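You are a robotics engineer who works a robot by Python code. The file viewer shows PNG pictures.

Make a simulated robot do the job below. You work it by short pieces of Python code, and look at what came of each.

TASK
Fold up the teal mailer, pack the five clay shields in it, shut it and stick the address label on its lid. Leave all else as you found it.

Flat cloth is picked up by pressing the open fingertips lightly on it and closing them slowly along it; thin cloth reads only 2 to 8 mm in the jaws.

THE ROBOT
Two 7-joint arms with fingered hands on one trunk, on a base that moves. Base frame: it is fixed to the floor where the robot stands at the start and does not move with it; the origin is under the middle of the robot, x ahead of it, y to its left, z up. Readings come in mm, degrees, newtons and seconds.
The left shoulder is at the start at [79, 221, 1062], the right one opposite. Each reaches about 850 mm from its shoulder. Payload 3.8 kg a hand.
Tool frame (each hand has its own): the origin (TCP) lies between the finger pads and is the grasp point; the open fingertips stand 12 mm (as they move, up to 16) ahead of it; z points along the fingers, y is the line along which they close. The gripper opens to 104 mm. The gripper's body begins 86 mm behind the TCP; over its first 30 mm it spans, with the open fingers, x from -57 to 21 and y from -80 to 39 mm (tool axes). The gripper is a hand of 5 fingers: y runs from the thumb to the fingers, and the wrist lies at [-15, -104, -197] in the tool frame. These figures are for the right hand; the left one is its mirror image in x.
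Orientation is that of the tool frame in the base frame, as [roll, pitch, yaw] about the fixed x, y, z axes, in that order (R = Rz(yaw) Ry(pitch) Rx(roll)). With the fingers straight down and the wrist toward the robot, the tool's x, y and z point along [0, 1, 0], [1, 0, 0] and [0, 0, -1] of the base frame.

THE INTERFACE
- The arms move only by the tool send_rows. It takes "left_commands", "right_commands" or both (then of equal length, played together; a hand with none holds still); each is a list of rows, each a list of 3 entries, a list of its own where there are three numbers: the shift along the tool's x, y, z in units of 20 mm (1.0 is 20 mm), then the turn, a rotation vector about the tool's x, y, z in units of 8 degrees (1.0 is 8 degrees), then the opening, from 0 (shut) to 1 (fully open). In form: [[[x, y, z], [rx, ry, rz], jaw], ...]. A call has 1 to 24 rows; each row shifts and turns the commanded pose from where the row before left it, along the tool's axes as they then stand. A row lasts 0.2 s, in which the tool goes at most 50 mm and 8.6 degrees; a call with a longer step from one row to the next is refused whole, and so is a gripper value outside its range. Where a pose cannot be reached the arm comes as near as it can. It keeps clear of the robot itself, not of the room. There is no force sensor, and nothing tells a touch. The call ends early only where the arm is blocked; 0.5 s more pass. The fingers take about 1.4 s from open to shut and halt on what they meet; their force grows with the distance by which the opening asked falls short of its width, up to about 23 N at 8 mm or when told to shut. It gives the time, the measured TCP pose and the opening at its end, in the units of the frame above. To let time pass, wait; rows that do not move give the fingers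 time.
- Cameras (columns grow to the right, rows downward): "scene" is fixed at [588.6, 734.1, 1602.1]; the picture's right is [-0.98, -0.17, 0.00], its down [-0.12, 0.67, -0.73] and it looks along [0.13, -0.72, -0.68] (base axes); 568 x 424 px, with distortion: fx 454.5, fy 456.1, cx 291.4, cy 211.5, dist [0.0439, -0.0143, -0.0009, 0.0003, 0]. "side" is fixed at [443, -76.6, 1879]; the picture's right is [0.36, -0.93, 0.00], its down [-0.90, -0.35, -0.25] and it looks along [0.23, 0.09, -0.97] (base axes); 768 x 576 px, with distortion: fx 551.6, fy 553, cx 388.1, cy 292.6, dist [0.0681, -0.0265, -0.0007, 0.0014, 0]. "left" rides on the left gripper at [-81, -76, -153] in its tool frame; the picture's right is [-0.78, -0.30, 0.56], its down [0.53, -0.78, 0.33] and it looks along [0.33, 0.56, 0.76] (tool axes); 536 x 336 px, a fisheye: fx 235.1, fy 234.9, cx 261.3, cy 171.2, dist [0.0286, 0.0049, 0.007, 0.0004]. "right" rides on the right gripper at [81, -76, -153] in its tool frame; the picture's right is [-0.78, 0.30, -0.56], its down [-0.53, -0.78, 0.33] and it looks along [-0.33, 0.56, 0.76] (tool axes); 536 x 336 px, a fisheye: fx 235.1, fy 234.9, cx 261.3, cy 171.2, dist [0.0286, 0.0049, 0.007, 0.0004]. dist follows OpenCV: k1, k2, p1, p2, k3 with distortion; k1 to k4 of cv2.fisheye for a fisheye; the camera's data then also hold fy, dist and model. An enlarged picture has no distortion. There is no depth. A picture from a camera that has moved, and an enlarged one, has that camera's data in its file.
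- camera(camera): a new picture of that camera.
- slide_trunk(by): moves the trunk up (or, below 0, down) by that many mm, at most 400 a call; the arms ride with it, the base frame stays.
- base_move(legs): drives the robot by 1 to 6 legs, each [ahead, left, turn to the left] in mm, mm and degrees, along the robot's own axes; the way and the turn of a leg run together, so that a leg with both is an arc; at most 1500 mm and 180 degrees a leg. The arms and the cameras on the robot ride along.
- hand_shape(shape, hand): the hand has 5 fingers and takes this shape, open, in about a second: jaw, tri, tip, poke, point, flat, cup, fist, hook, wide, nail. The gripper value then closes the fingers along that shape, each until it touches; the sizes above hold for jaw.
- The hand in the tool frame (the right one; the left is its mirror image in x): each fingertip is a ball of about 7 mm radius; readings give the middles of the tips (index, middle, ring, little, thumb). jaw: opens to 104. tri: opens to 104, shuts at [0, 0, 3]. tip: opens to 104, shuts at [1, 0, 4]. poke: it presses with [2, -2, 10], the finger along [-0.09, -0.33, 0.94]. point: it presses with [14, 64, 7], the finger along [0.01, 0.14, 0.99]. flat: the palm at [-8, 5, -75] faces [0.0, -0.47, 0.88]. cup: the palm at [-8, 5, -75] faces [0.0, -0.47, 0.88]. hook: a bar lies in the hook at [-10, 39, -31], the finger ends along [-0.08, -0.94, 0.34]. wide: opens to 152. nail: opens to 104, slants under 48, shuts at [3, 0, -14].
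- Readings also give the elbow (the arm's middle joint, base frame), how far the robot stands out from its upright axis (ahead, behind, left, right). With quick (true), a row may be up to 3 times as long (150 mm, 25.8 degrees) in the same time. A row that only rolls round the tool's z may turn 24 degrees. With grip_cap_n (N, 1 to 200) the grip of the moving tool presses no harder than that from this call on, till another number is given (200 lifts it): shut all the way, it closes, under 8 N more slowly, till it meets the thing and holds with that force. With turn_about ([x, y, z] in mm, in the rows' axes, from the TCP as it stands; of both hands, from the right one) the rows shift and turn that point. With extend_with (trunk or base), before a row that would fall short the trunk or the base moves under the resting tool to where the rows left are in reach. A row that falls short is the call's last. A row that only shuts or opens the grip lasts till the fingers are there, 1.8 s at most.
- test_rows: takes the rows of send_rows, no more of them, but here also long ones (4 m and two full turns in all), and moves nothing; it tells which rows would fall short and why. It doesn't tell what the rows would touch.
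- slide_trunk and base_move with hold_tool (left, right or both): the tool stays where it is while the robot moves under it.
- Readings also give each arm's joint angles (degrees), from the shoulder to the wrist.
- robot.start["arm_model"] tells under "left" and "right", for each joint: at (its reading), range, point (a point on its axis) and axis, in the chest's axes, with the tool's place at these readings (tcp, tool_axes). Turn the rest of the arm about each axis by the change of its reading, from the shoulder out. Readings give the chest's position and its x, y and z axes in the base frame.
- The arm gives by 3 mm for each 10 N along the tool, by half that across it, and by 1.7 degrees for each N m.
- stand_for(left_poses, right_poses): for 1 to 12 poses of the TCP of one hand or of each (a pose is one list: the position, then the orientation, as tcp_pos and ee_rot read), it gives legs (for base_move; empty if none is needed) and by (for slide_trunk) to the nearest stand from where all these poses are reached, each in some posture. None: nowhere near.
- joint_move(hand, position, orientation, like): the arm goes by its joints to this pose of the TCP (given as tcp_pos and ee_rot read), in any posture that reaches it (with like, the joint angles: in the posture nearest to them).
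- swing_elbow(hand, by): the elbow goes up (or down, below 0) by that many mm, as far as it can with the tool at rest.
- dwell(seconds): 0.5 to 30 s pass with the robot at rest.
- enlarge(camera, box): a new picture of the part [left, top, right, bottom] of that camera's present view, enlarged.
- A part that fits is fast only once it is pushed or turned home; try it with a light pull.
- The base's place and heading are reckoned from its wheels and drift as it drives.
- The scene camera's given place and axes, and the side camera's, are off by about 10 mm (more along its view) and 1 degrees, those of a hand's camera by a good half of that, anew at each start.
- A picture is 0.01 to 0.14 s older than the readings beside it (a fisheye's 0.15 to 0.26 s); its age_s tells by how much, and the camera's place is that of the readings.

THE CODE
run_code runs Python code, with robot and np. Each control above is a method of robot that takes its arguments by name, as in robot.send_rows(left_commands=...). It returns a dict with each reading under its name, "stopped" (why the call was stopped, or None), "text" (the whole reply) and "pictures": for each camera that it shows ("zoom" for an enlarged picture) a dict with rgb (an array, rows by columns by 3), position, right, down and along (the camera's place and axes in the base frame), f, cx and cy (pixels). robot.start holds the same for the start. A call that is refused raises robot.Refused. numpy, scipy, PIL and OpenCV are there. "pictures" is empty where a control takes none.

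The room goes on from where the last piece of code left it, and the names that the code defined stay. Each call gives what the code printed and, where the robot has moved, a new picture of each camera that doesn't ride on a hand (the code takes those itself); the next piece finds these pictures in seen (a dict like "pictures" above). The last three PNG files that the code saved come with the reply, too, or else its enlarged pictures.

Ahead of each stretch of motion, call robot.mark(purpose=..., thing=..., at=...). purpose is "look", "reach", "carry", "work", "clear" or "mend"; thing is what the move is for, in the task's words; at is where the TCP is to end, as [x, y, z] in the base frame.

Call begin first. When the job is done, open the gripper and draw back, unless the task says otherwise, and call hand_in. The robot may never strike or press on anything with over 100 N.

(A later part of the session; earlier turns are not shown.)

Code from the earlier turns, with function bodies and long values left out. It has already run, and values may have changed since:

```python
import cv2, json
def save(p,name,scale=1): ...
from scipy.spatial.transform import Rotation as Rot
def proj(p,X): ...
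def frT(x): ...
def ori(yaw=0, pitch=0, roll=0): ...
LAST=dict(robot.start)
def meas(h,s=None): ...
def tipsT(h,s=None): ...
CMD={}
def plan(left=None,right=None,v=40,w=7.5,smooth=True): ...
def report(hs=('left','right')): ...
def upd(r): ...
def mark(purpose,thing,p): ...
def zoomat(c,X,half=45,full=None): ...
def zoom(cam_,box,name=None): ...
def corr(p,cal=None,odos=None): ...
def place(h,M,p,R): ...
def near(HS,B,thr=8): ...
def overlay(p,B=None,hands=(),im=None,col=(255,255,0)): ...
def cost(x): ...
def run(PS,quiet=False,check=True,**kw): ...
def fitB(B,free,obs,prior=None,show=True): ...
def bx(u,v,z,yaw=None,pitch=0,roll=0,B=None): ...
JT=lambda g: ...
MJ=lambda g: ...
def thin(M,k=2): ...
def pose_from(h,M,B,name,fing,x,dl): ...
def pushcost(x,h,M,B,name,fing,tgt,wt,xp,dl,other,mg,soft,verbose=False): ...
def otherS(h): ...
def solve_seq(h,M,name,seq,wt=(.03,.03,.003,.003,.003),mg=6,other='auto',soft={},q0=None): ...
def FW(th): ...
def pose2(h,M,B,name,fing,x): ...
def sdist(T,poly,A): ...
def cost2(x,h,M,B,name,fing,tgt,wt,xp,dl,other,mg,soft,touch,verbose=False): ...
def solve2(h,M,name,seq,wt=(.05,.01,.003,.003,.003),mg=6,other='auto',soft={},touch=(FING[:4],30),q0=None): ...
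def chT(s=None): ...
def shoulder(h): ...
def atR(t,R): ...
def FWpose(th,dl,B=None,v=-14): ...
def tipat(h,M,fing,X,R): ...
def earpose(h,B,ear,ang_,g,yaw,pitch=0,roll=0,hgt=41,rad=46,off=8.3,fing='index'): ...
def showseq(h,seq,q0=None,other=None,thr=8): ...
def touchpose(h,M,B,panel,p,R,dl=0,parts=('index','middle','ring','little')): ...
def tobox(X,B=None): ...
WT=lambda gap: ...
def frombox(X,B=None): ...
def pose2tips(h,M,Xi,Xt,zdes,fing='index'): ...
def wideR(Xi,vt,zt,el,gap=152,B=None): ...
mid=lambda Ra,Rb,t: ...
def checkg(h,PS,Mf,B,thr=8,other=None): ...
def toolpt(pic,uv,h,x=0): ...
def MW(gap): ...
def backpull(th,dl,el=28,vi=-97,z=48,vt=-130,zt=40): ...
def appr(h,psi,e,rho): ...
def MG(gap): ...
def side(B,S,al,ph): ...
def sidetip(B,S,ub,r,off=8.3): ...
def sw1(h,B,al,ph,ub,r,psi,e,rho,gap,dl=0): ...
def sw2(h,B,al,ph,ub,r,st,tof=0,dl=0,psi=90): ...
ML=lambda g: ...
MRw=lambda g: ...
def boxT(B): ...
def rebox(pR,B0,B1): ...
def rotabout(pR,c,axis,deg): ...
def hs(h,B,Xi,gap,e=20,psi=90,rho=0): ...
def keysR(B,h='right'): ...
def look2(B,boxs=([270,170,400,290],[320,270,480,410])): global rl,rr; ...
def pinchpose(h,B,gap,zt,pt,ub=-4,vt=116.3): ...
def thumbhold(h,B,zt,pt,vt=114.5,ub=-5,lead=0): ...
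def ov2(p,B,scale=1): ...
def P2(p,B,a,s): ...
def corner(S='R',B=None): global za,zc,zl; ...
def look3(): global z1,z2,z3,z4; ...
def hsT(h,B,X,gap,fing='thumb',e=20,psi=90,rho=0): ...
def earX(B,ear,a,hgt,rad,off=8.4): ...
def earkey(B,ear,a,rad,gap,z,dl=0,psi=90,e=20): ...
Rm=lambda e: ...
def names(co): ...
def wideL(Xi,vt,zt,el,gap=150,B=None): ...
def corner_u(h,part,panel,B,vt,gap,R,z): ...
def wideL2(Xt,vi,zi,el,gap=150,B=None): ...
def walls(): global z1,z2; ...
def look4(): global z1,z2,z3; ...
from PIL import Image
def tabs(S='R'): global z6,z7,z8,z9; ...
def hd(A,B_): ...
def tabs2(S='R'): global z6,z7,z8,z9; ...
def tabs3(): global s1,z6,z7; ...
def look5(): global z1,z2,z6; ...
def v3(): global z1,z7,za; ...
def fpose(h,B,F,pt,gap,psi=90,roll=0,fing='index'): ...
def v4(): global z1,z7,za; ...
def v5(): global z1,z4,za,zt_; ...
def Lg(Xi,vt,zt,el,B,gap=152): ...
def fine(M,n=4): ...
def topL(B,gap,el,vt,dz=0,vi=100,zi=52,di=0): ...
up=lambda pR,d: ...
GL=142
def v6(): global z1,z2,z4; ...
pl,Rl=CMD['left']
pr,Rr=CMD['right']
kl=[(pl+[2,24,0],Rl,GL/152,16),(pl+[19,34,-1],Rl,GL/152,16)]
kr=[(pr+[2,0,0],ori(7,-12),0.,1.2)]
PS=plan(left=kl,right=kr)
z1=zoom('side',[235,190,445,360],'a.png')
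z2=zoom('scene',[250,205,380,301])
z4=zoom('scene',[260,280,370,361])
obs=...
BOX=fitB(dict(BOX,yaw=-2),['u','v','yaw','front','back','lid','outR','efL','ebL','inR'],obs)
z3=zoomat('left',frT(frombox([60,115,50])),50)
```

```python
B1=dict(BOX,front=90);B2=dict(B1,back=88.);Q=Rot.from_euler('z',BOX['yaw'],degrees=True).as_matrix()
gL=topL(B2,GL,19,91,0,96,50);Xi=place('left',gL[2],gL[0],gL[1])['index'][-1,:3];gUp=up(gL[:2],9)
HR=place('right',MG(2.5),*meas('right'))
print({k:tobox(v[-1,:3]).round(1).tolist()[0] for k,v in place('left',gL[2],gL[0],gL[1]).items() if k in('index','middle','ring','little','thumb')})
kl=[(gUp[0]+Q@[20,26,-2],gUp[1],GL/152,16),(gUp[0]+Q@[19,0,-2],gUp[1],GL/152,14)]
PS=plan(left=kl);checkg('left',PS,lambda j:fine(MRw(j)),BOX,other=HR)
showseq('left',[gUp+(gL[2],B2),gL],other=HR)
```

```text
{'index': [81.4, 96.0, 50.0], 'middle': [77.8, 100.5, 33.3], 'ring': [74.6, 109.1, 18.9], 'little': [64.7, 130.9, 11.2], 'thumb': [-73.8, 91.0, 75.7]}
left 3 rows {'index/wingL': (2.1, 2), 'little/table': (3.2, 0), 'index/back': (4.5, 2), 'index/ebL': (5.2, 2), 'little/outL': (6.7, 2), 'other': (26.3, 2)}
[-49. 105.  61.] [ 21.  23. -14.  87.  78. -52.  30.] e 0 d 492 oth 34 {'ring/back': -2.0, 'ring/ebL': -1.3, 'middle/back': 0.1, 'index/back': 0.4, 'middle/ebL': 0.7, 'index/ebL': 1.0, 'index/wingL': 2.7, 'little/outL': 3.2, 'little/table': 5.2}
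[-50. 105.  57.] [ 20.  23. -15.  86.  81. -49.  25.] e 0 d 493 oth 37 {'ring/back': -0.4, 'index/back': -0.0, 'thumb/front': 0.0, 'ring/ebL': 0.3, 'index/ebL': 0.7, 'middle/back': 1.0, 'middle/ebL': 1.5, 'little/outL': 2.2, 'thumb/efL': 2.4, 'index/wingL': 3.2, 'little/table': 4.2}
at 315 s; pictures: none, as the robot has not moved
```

```python
gL=topL(B2,GL,21,91,0,97,51);Xi=place('left',gL[2],gL[0],gL[1])['index'][-1,:3];gUp=up(gL[:2],7)
kl=[(gUp[0]+Q@[20,26,-2.5],gUp[1],GL/152,16),(gUp[0]+Q@[19,0,-2.5],gUp[1],GL/152,14)]
PS=plan(left=kl);checkg('left',PS,lambda j:fine(MRw(j)),BOX,other=HR)
showseq('left',[gUp+(gL[2],B2),gL],other=HR)
mark('reach','back wall of the mailer',kl[-1][0])
run(PS);print(tobox(tipsT('left')).round(1))
z1=zoom('side',[235,190,445,360]);Image.fromarray(overlay(z1,BOX)).save('a.png')
z3=zoomat('left',frT(frombox([60,105,50])),50);Image.fromarray(overlay(z3,BOX)).resize((800,800),Image.LANCZOS).save('c.png')
```

```text
left 3 rows {'index/wingL': (1.3, 2), 'index/back': (4.3, 2), 'little/table': (4.6, 0), 'index/ebL': (5.0, 2), 'thumb/efL': (6.5, 1), 'other': (27.0, 2)}
[-50. 106.  61.] [ 21.  23. -15.  88.  77. -52.  31.] e 0 d 489 oth 35 {'ring/back': -0.5, 'ring/ebL': 0.2, 'index/back': 0.3, 'middle/back': 0.3, 'middle/ebL': 0.9, 'index/ebL': 1.0, 'index/wingL': 1.5, 'little/outL': 5.1, 'thumb/front': 6.6, 'little/table': 7.1}
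[-50. 106.  57.] [ 20.  25. -16.  88.  80. -48.  27.] e 0 d 489 oth 37 {'index/back': -0.0, 'thumb/front': 0.0, 'ring/back': 0.6, 'index/ebL': 0.7, 'middle/back': 1.0, 'ring/ebL': 1.3, 'middle/ebL': 1.6, 'index/wingL': 1.8, 'thumb/efL': 2.7, 'little/outL': 4.3, 'little/table': 6.3, 'index/lid': 8.0}
left tcp [-29.4 105.3  59.1] err [1.3 0.4 1.1] rot err [-0.1  0.4  0.2] gap 143.1 q [ 22.  13.  -5.  83.  68. -60.  26.] elbow [-448.  307.  121.]
   tips [[46.9, 113.4, 50.1], [44.7, 118.8, 33.6], [41.7, 127.4, 19.3], [33.8, 154.1, 12.6], [-105.1, 114.7, 82.5]]
[[ 99.9  98.4  50.1]
 [ 97.5 103.7  33.6]
 [ 94.  112.2  19.3]
 [ 84.9 138.4  12.6]
 [-52.   92.6  82.5]]
at 316 s; pictures: scene, side, a.png, c.png
```

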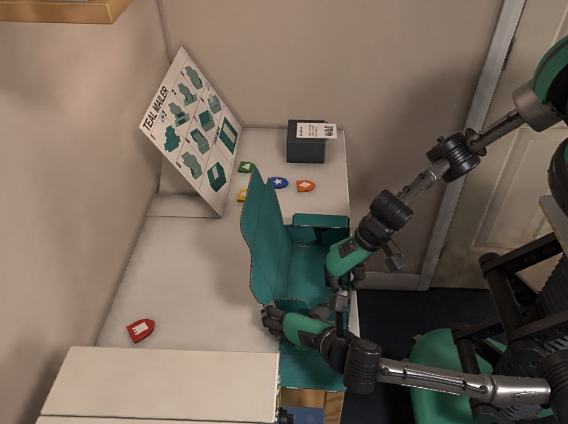

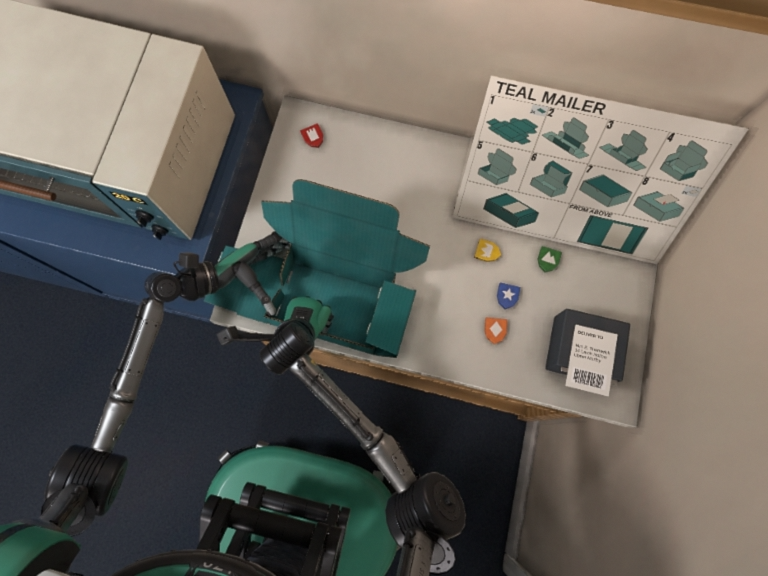

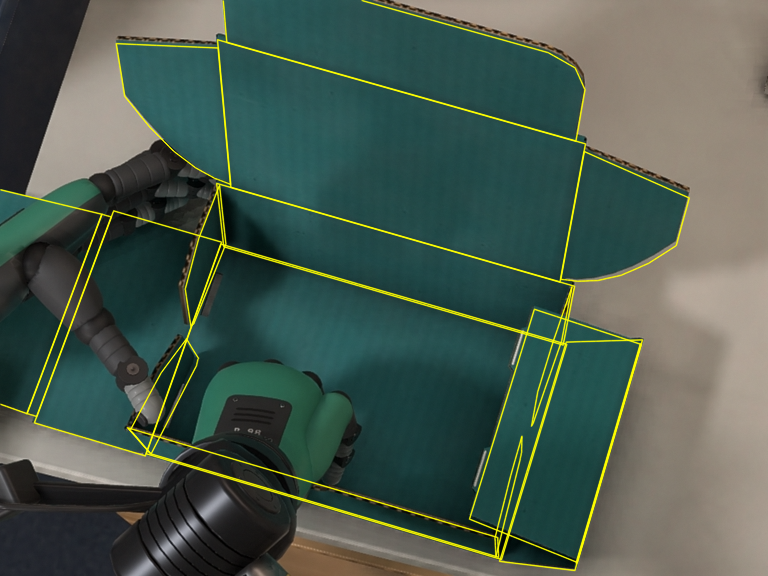

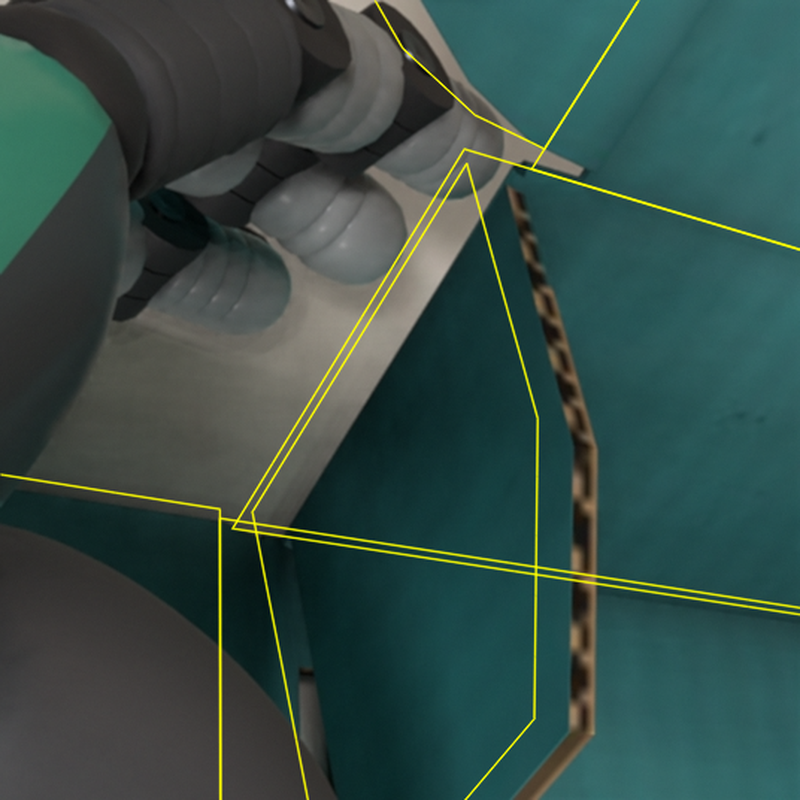

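```python
z3=zoomat('left',frT(frombox([60,105,50])),50);im=overlay(z3,BOX)
for X in tipsT('left')[:3]:
    u_,v_=proj(corr(z3),frT(X))[0];cv2.circle(im,(int(u_),int(v_)),3,(255,0,0),-1)
Image.fromarray(im).resize((800,800),Image.LANCZOS).save('c.png')
z4=zoom('scene',[260,280,370,361]);im=overlay(z4,BOX)
for X in tipsT('left'):
    u_,v_=proj(corr(z4),frT(X))[0];cv2.circle(im,(int(u_),int(v_)),2,(255,0,0),-1)
Image.fromarray(im).resize((1136,842),Image.LANCZOS).save('b.png');print(z3.get('age_s'))
```

```text
0.25
at 316 s; pictures: c.png, b.png
```

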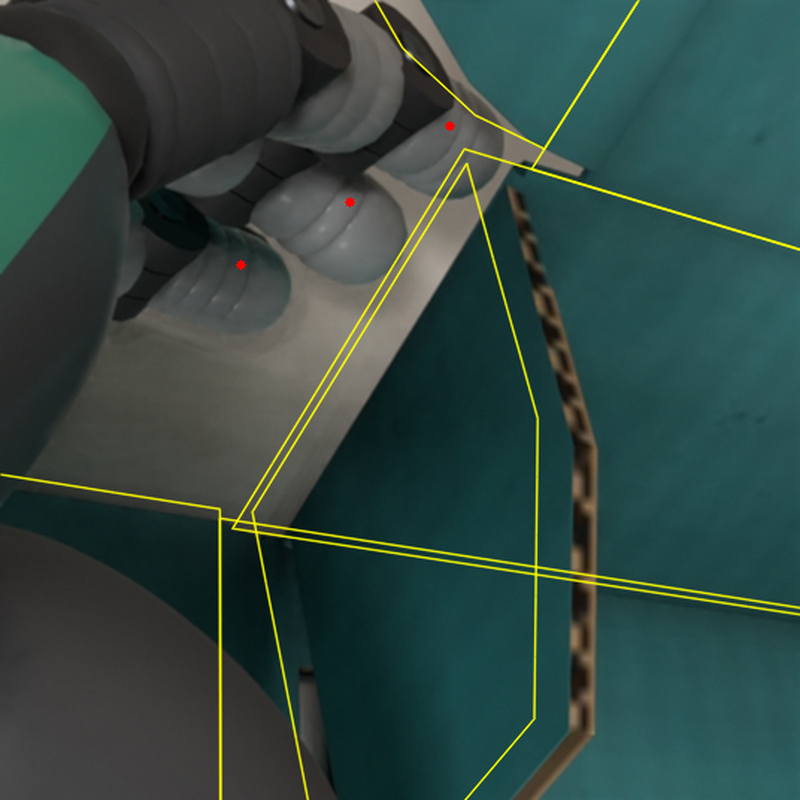

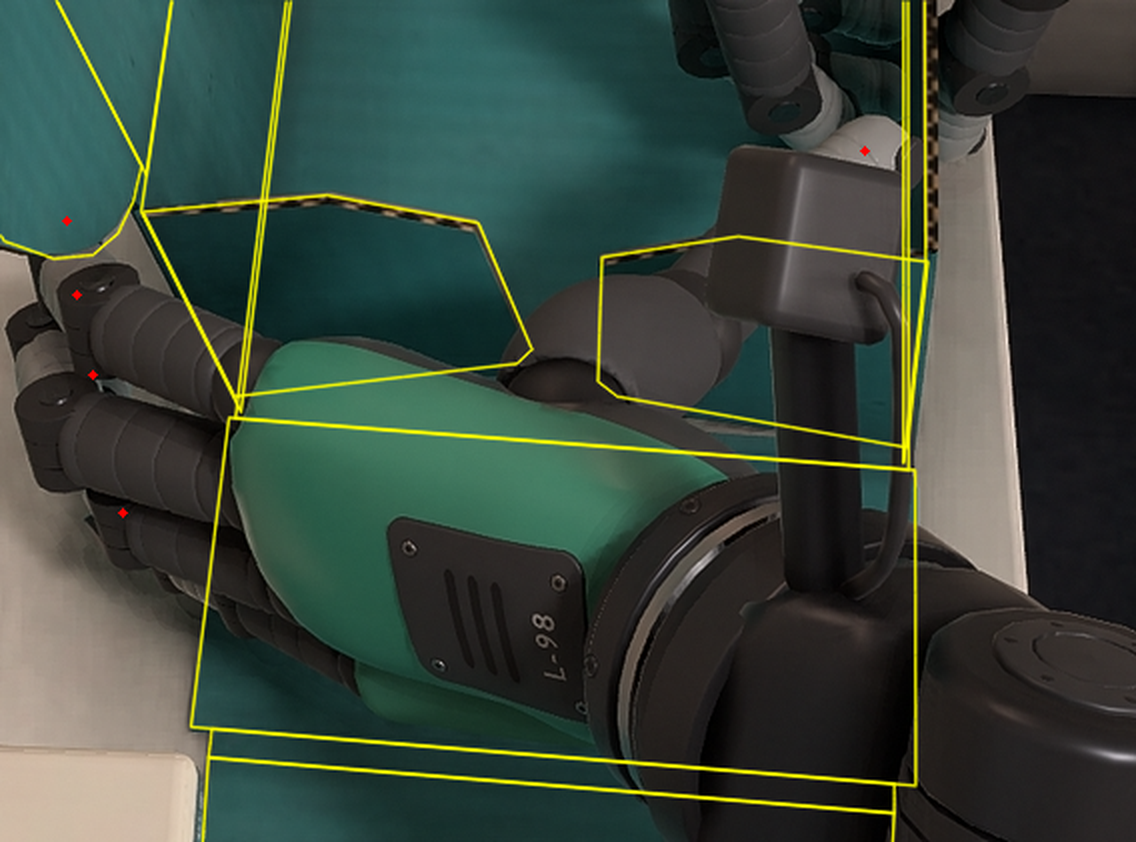

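```python
def settle(s=0.5): upd(robot.dwell(seconds=s))
settle()
z3=zoomat('left',frT(frombox([60,105,50])),50);im=overlay(z3,BOX)
for X in tipsT('left')[:3]:
    u_,v_=proj(corr(z3),frT(X))[0];cv2.circle(im,(int(u_),int(v_)),3,(255,0,0),-1)
Image.fromarray(im).resize((800,800),Image.LANCZOS).save('c.png');print(tobox(tipsT('left')).round(1));report(('left',))
```

```text
[[ 99.8  98.4  49.9]
 [ 97.4 103.8  33.4]
 [ 94.  112.3  19.1]
 [ 84.9 138.5  12.4]
 [-52.1  92.9  82.3]]
left tcp [-29.5 105.6  58.9] err [1.2 0.6 0.9] rot err [-0.1  0.4  0.1] gap 143.1 q [ 22.  13.  -5.  83.  68. -60.  26.] elbow [-448.  307.  121.]
   tips [[46.8, 113.4, 49.9], [44.7, 118.9, 33.4], [41.6, 127.5, 19.1], [33.8, 154.2, 12.4], [-105.2, 115.0, 82.3]]
at 317 s; pictures: scene, side, c.png
```

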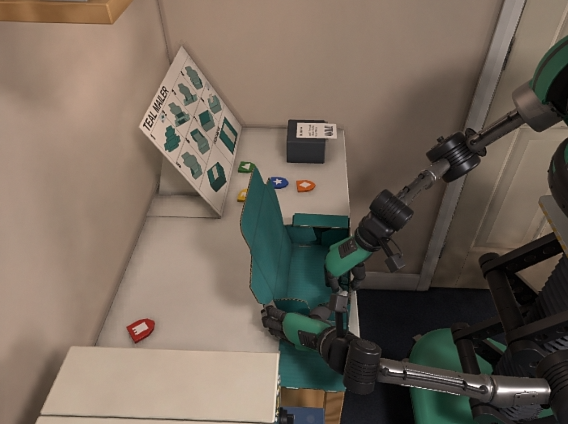

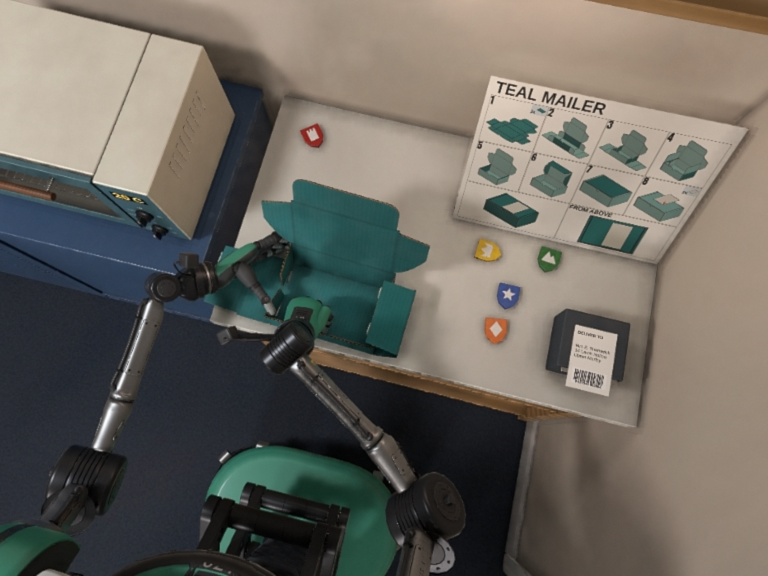

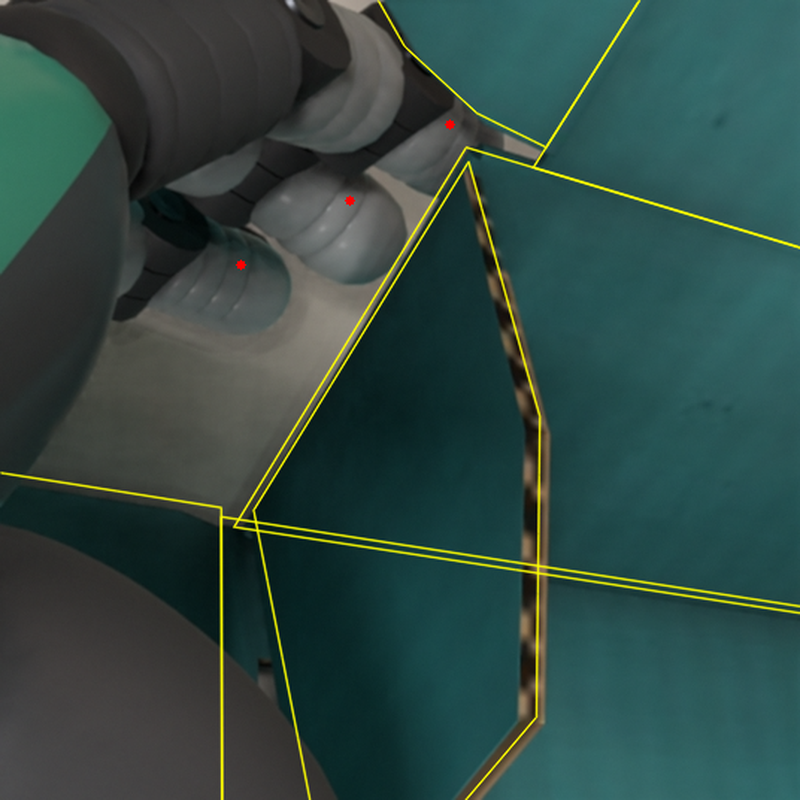

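```python
mark('work','back wall of the mailer',gUp[0])
run(plan(left=[(gUp[0]+Q@[-1.5,0,-1.5],gUp[1],GL/152,5)]))
print(tobox(tipsT('left')).round(1),tobox(tipsT('right')).round(1))
z1=zoom('side',[235,190,445,360],'a.png');z2=zoom('scene',[250,205,380,301]);save(z2,'b.png',2);z4=zoom('scene',[260,280,370,361]);save(z4,'c.png',2)
```

```text
left tcp [-50.6 107.   60.9] err [0.6 1.1 1.9] rot err [-0.1  0.3  0.3] gap 142.5 q [ 18.  13.  -5.  88.  68. -60.  28.] elbow [-470.  310.  113.]
   tips [[27.6, 114.6, 51.5], [23.6, 120.6, 35.5], [20.6, 129.2, 21.3], [12.7, 155.9, 14.5], [-126.3, 116.2, 84.2]]
[[ 80.5  98.7  51.5]
 [ 76.3 104.5  35.5]
 [ 72.8 113.   21.3]
 [ 63.7 139.2  14.5]
 [-73.3  93.1  84.2]] [[-60.6  38.4  16.4]
 [-60.1  26.2  15.8]
 [-60.1   9.7  21. ]
 [-53.1  -3.4  31. ]
 [-72.8  34.1  19.4]]
at 318 s; pictures: scene, side, a.png, b.png, c.png
```

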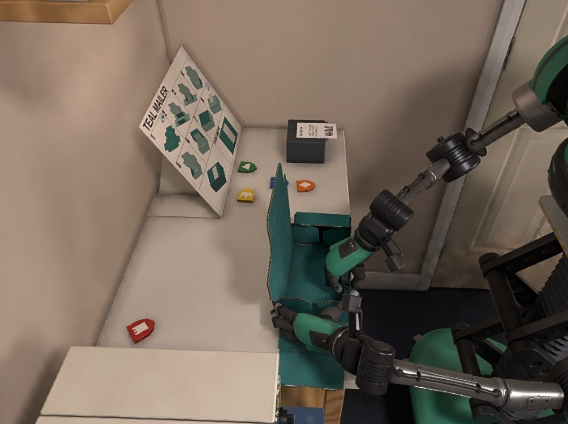

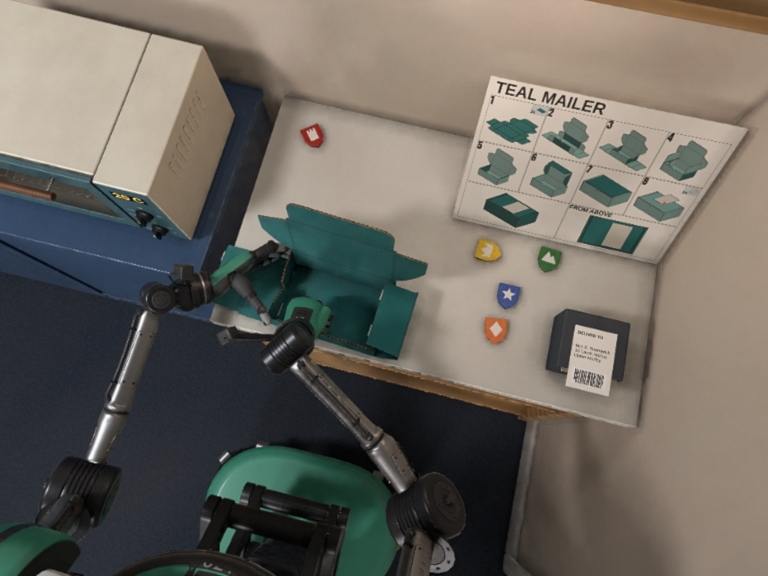

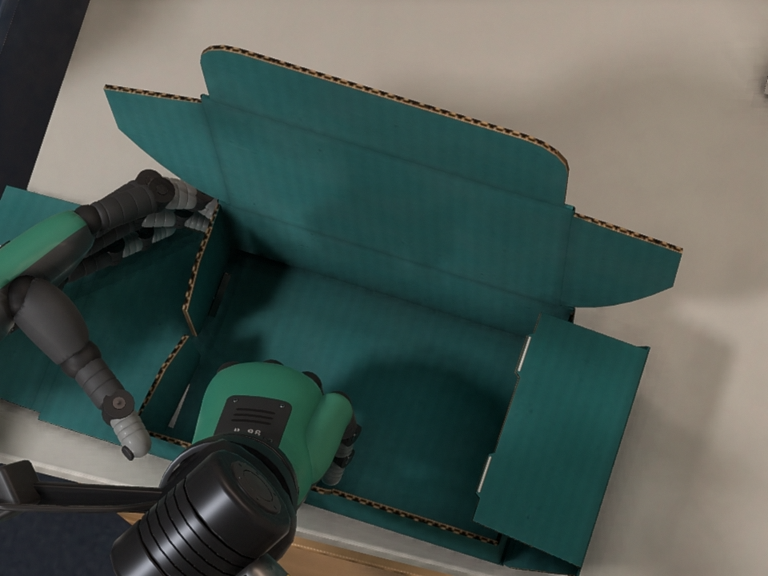

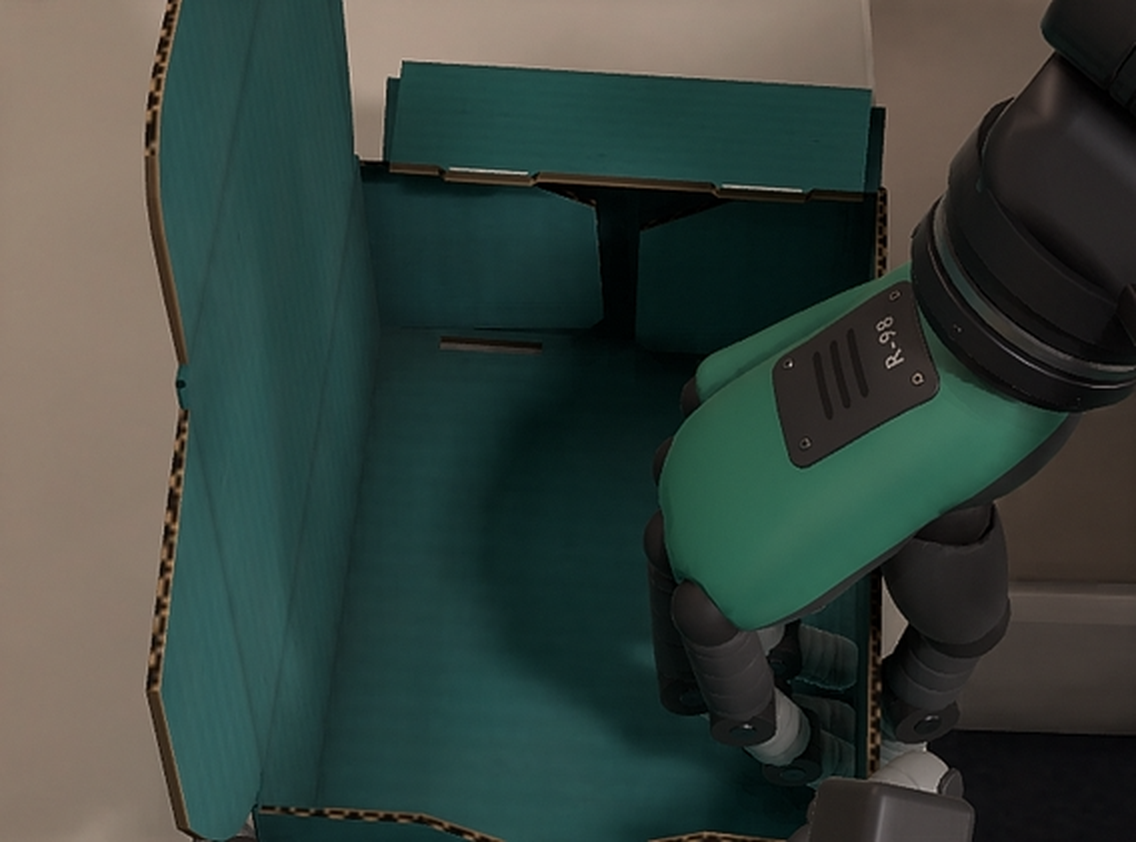

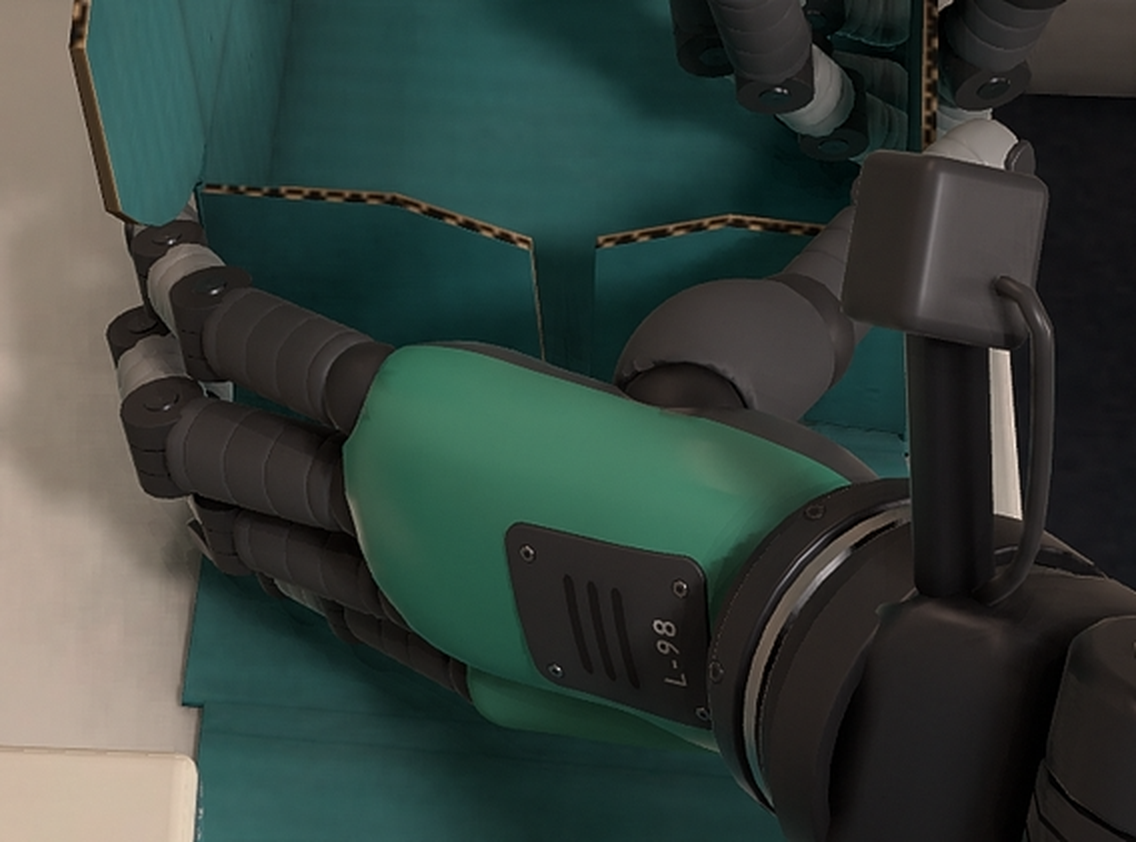

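```python
obs=[(z1,'lid',263.5,97.5,203,99),(z1,'lid',263.5,-97.5,573,209),(z1,'back',133.5,-106,573,308),(z1,'back',133.5,106,217,204),(z1,'outR',68,-176.5,649,348),(z1,'outL',-68,176.5,39,417),(z1,'inL',61,247.5,7,186),(z1,'base',-66.7,-108,504,566),
(z2,'back',133.5,106,257/2,809/2),(z2,'back',133.5,-106,358/2,160/2),(z2,'base',21,-104.5,543/2,343/2,1.2),(z2,'base',49,-104.5,441/2,338/2,1.2),(z2,'outR',68,-176.5,387/2,79/2),(z2,'outR',-68,-176.5,886/2,109/2),(z2,'front',-133.2,-106,882/2,190/2),
(z4,'back',133.5,106,199/2,188/2),(z4,'outL',68,176.5,182/2,705/2),(z4,'efL',-129.5,142,730/2,220/2),(z4,'efL',-115.5,168,597/2,242/2),(z4,'ebL',129.5,142,398/2,199/2),(z4,'ebL',115.5,168,530/2,243/2),(z2,'inR',61,-247.5,391/2,169/2)]
BOX=fitB(dict(BOX,back=85),['u','v','yaw','front','back','lid','outR','efL','ebL','inR'],obs)
print(tobox(tipsT('right')).round(1),tobox(tipsT('left')).round(1))
print(near(place('left',fine(MG(142)),*meas('left')),BOX))
settle()
z3=zoomat('left',frT(frombox([60,105,50])),40);Image.fromarray(overlay(z3,BOX)).resize((800,800),Image.LANCZOS).save('a.png')
z5=zoomat('left',frT(frombox([-60,100,70])),40);Image.fromarray(overlay(z5,BOX)).resize((800,800),Image.LANCZOS).save('b.png')
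```

```text
{'u': -58.2, 'v': 16.3, 'yaw': -3.6, 'front': 91.0, 'back': 85.6, 'lid': -1.8, 'outR': 50.5, 'efL': 98.3, 'ebL': 92.8, 'inR': 69.3} res [-0.7 -0.7  0.3  0.4  1.   1.6 -0.  -1.3  0.2 -0.5  0.3  2.   0.2  0.1 -0.1 -1.   0.1  0.1 -0.1 -0.9 -0.3  0.4 -0.2 -0.3  0.6 -0.2  0.1  1.3 -0.6  1.3  0.4  0.  -0.2  0.1  0.5  0.6  0.1 -0.2 -0.9
 -0.   0.6  0.   0.3  0. ]
[[-60.7  41.   16.4]
 [-60.   28.7  15.8]
 [-59.7  12.2  21. ]
 [-52.5  -0.8  31. ]
 [-72.8  36.5  19.4]] [[ 79.4 103.5  51.5]
 [ 75.1 109.2  35.5]
 [ 71.5 117.7  21.3]
 [ 62.  143.8  14.5]
 [-74.3  95.5  84.2]]
{'middle/back': -2.5, 'middle/ebL': -1.8, 'index/back': -1.5, 'index/ebL': -0.8, 'ring/back': 3.2, 'ring/ebL': 3.8, 'index/wingL': 4.9, 'little/outL': 5.0, 'little/table': 7.0, 'thumb/front': 7.5}
at 319 s; pictures: scene, side, a.png, b.png
```

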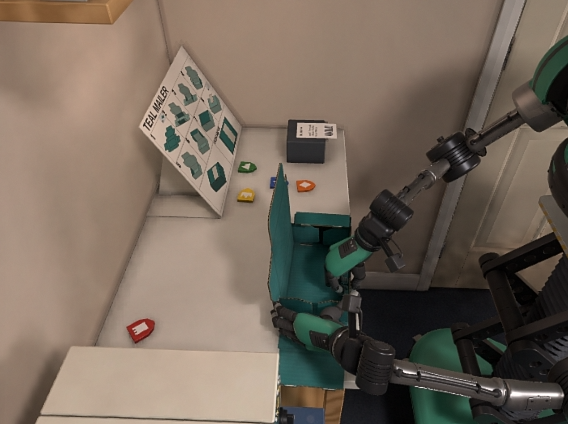

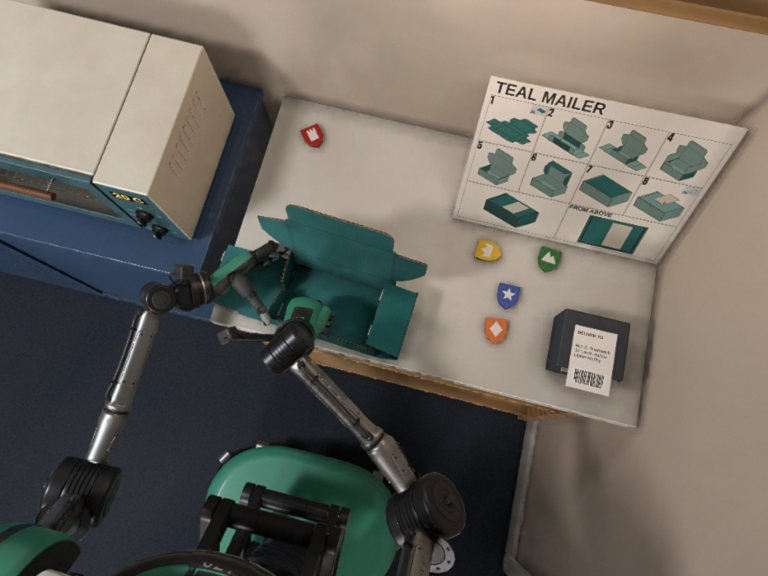

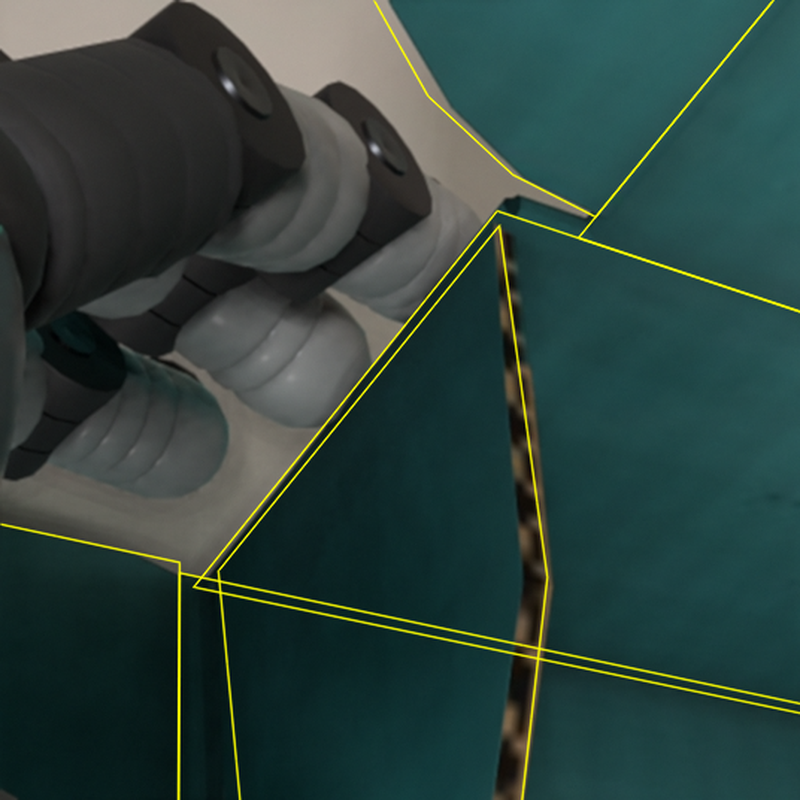

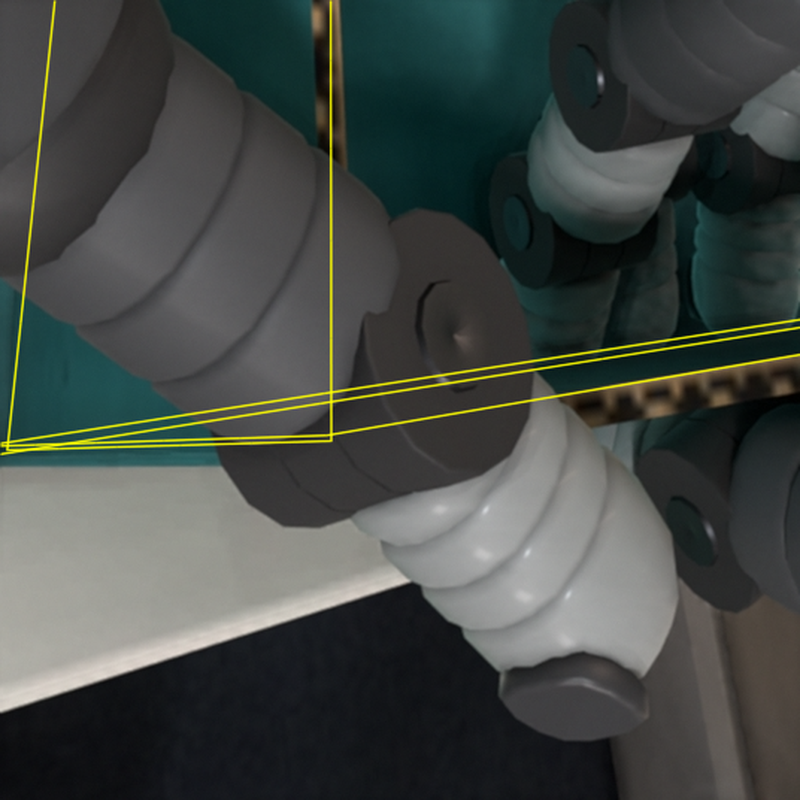

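```python
Q=Rot.from_euler('z',BOX['yaw'],degrees=True).as_matrix()
pl,Rl=CMD['left'];tp=tipsT('left');Xi=tp[0]
a1=rotabout((pl,Rl),Xi,[0,0,1],np.degrees(5/155))
a1=rotabout(a1,Xi,Q[:,1],-np.degrees(5/155))
a2=rotabout(a1,Xi,Q[:,1],-np.degrees(9/155))
def tipsat(h,pR): 
    p,R=meas(h);dp=p-CMD[h][0];return pR[0]+dp+np.array(LAST[h+'_fingertips'])@pR[1].T
Xt=tipsat('left',a2)[4]
a3=rotabout(a2,Xt,[0,0,1],-np.degrees(6/155))
for a in(a1,a2,a3): print(tobox(tipsat('left',a)).round(1)[[0,1,4]].tolist(),near(place('left',fine(MG(142)),a[0]+meas('left')[0]-pl,a[1]),BOX,5))
mark('work','front wall of the mailer',a3[0])
run({'left':[a+(GL/152,) for a in (a1,((a1[0]+a2[0])/2,mid(a1[1],a2[1],.5)),a2,((a3[0]+a2[0])/2,mid(a3[1],a2[1],.5)),a3)]})
print(tobox(tipsT('left')).round(1),tobox(tipsT('right')).round(1))
def v7():
    global z1,z2,z4
    z1=zoom('side',[235,190,445,360]);z2=zoom('scene',[250,205,380,301]);z4=zoom('scene',[260,280,370,361])
    Image.fromarray(overlay(z1,BOX)).save('a.png');Image.fromarray(overlay(z2,BOX)).resize((1136,842),Image.LANCZOS).save('b.png');Image.fromarray(overlay(z4,BOX)).resize((1136,842),Image.LANCZOS).save('c.png')
v7()
```

```text
[[79.5, 102.9, 51.8], [75.7, 108.5, 35.7], [-75.0, 90.6, 78.7]] {'middle/back': -2.1, 'index/back': -2.0, 'middle/ebL': -1.5, 'index/ebL': -1.3, 'thumb/front': 2.4, 'ring/back': 2.7, 'ring/ebL': 3.3, 'index/wingL': 4.6, 'little/outL': 4.7, 'thumb/efL': 4.8}
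[[79.6, 102.9, 51.8], [76.7, 108.5, 35.5], [-76.2, 90.6, 69.6]] {'thumb/front': -5.9, 'thumb/efL': -3.4, 'index/back': -2.0, 'index/ebL': -1.4, 'middle/back': -1.1, 'middle/ebL': -0.5, 'ring/back': 3.4, 'little/outL': 3.7, 'ring/ebL': 4.1}
[[79.9, 96.8, 51.8], [77.2, 102.6, 35.5], [-76.3, 90.7, 69.6]] {'thumb/front': -6.0, 'index/back': -4.1, 'index/ebL': -3.4, 'thumb/efL': -3.2, 'middle/back': -1.6, 'middle/ebL': -1.0, 'ring/back': -0.6, 'ring/ebL': 0.1, 'index/wingL': 2.6, 'little/outL': 3.7}
left tcp [-50.6 102.8  55.4] err [1.  2.4 3.4] rot err [0.1 0.6 0.2] gap 142.0 q [ 17.  12.  -4.  87.  70. -57.  20.] elbow [-476.  309.  110.]
   tips [[28.1, 109.6, 52.6], [24.4, 114.8, 35.8], [23.9, 124.1, 21.9], [16.8, 150.8, 14.3], [-128.2, 111.9, 74.3]]
[[ 80.3  98.6  52.6]
 [ 76.3 103.5  35.8]
 [ 75.1 112.8  21.9]
 [ 66.4 139.   14.3]
 [-75.9  91.1  74.3]] [[-60.9  47.8  14. ]
 [-59.2  28.6  15.1]
 [-59.1  13.1  20.2]
 [-52.2  -0.3  30.5]
 [-73.6  39.6  18.4]]
at 320 s; pictures: scene, side, a.png, b.png, c.png
```

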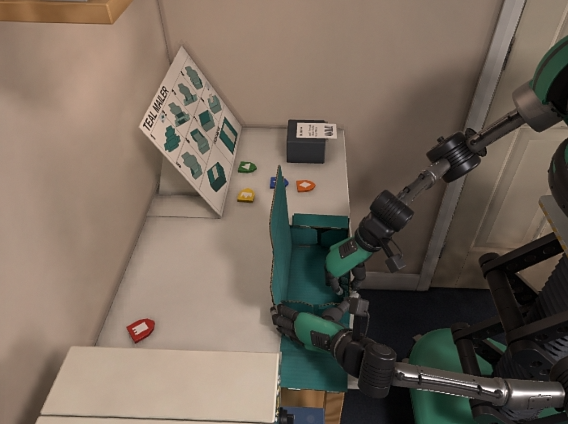

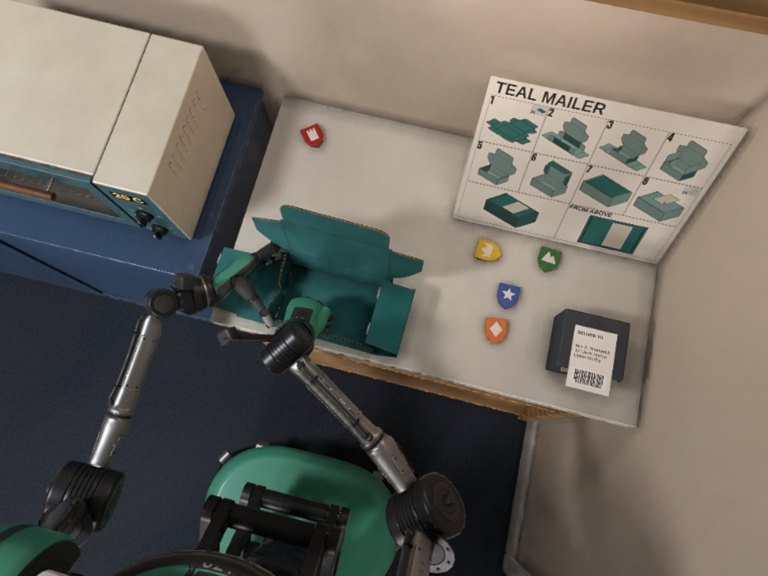

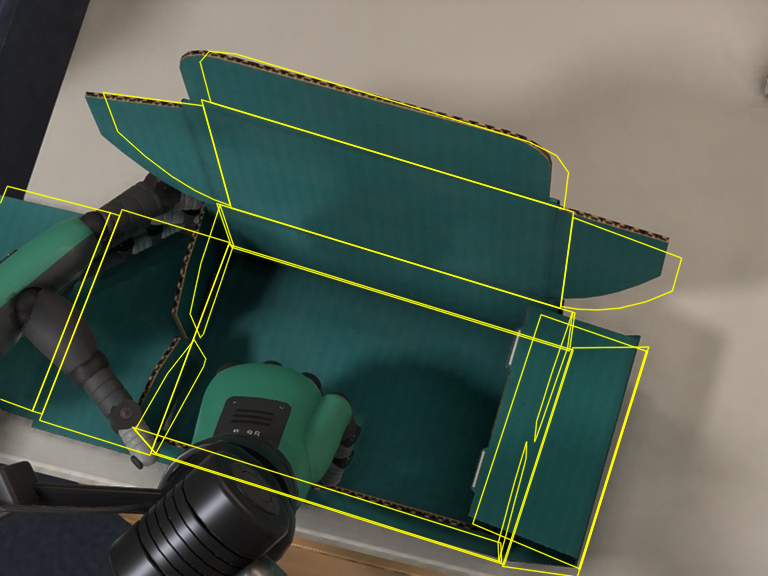

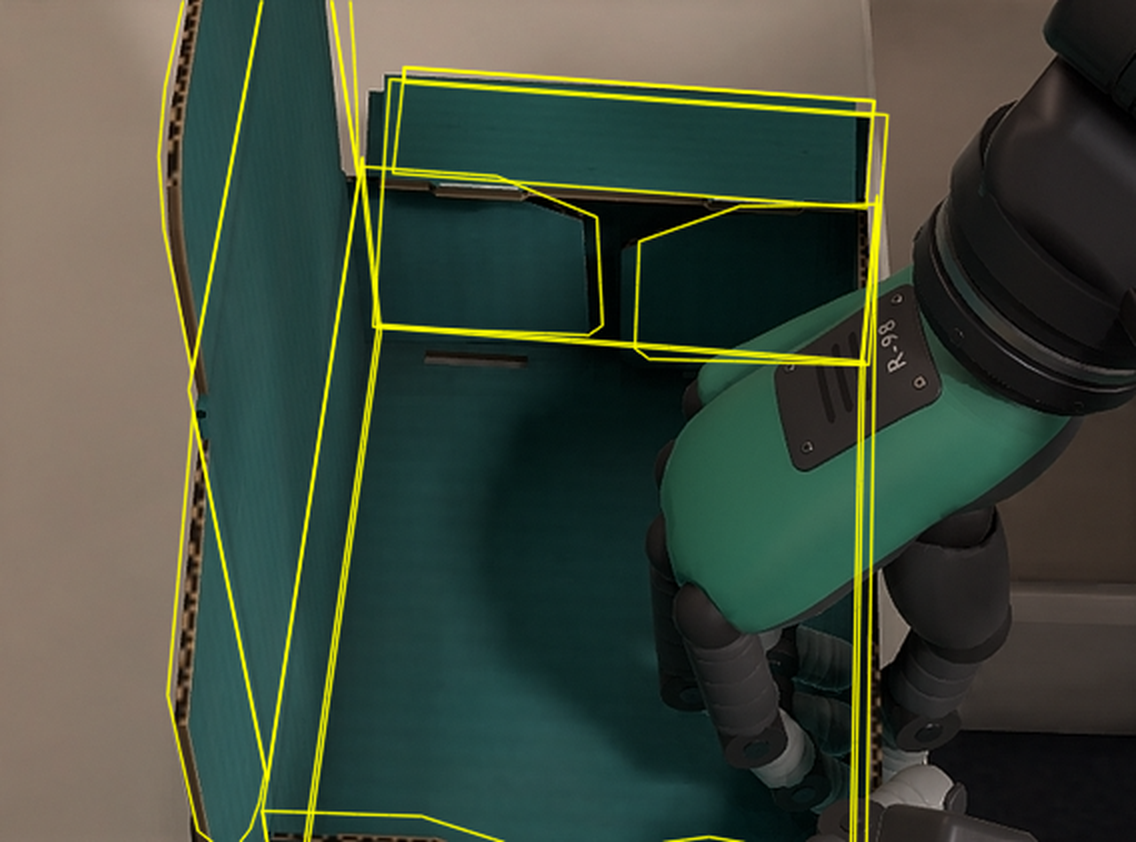

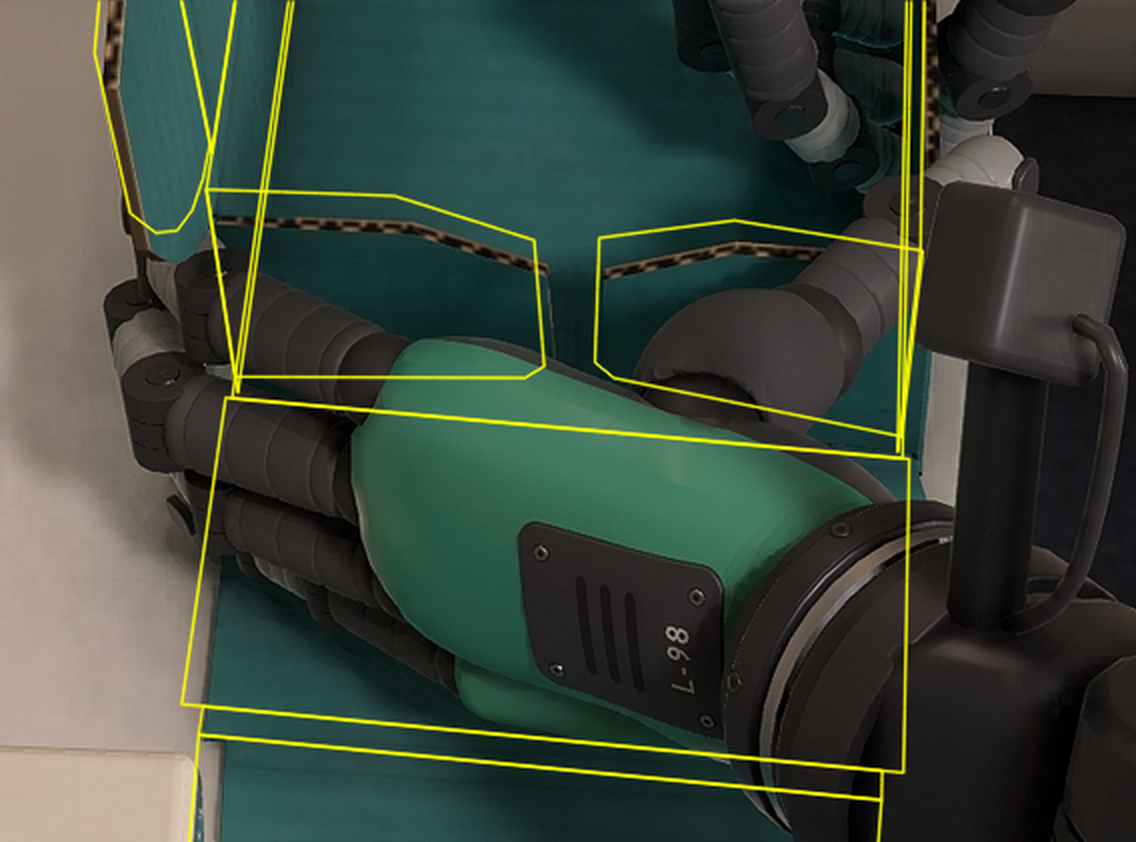

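```python
save(z1,'a.png');save(z2,'b.png',2);save(z4,'c.png',2)
```

```text
at 320 s; pictures: a.png, b.png, c.png
```

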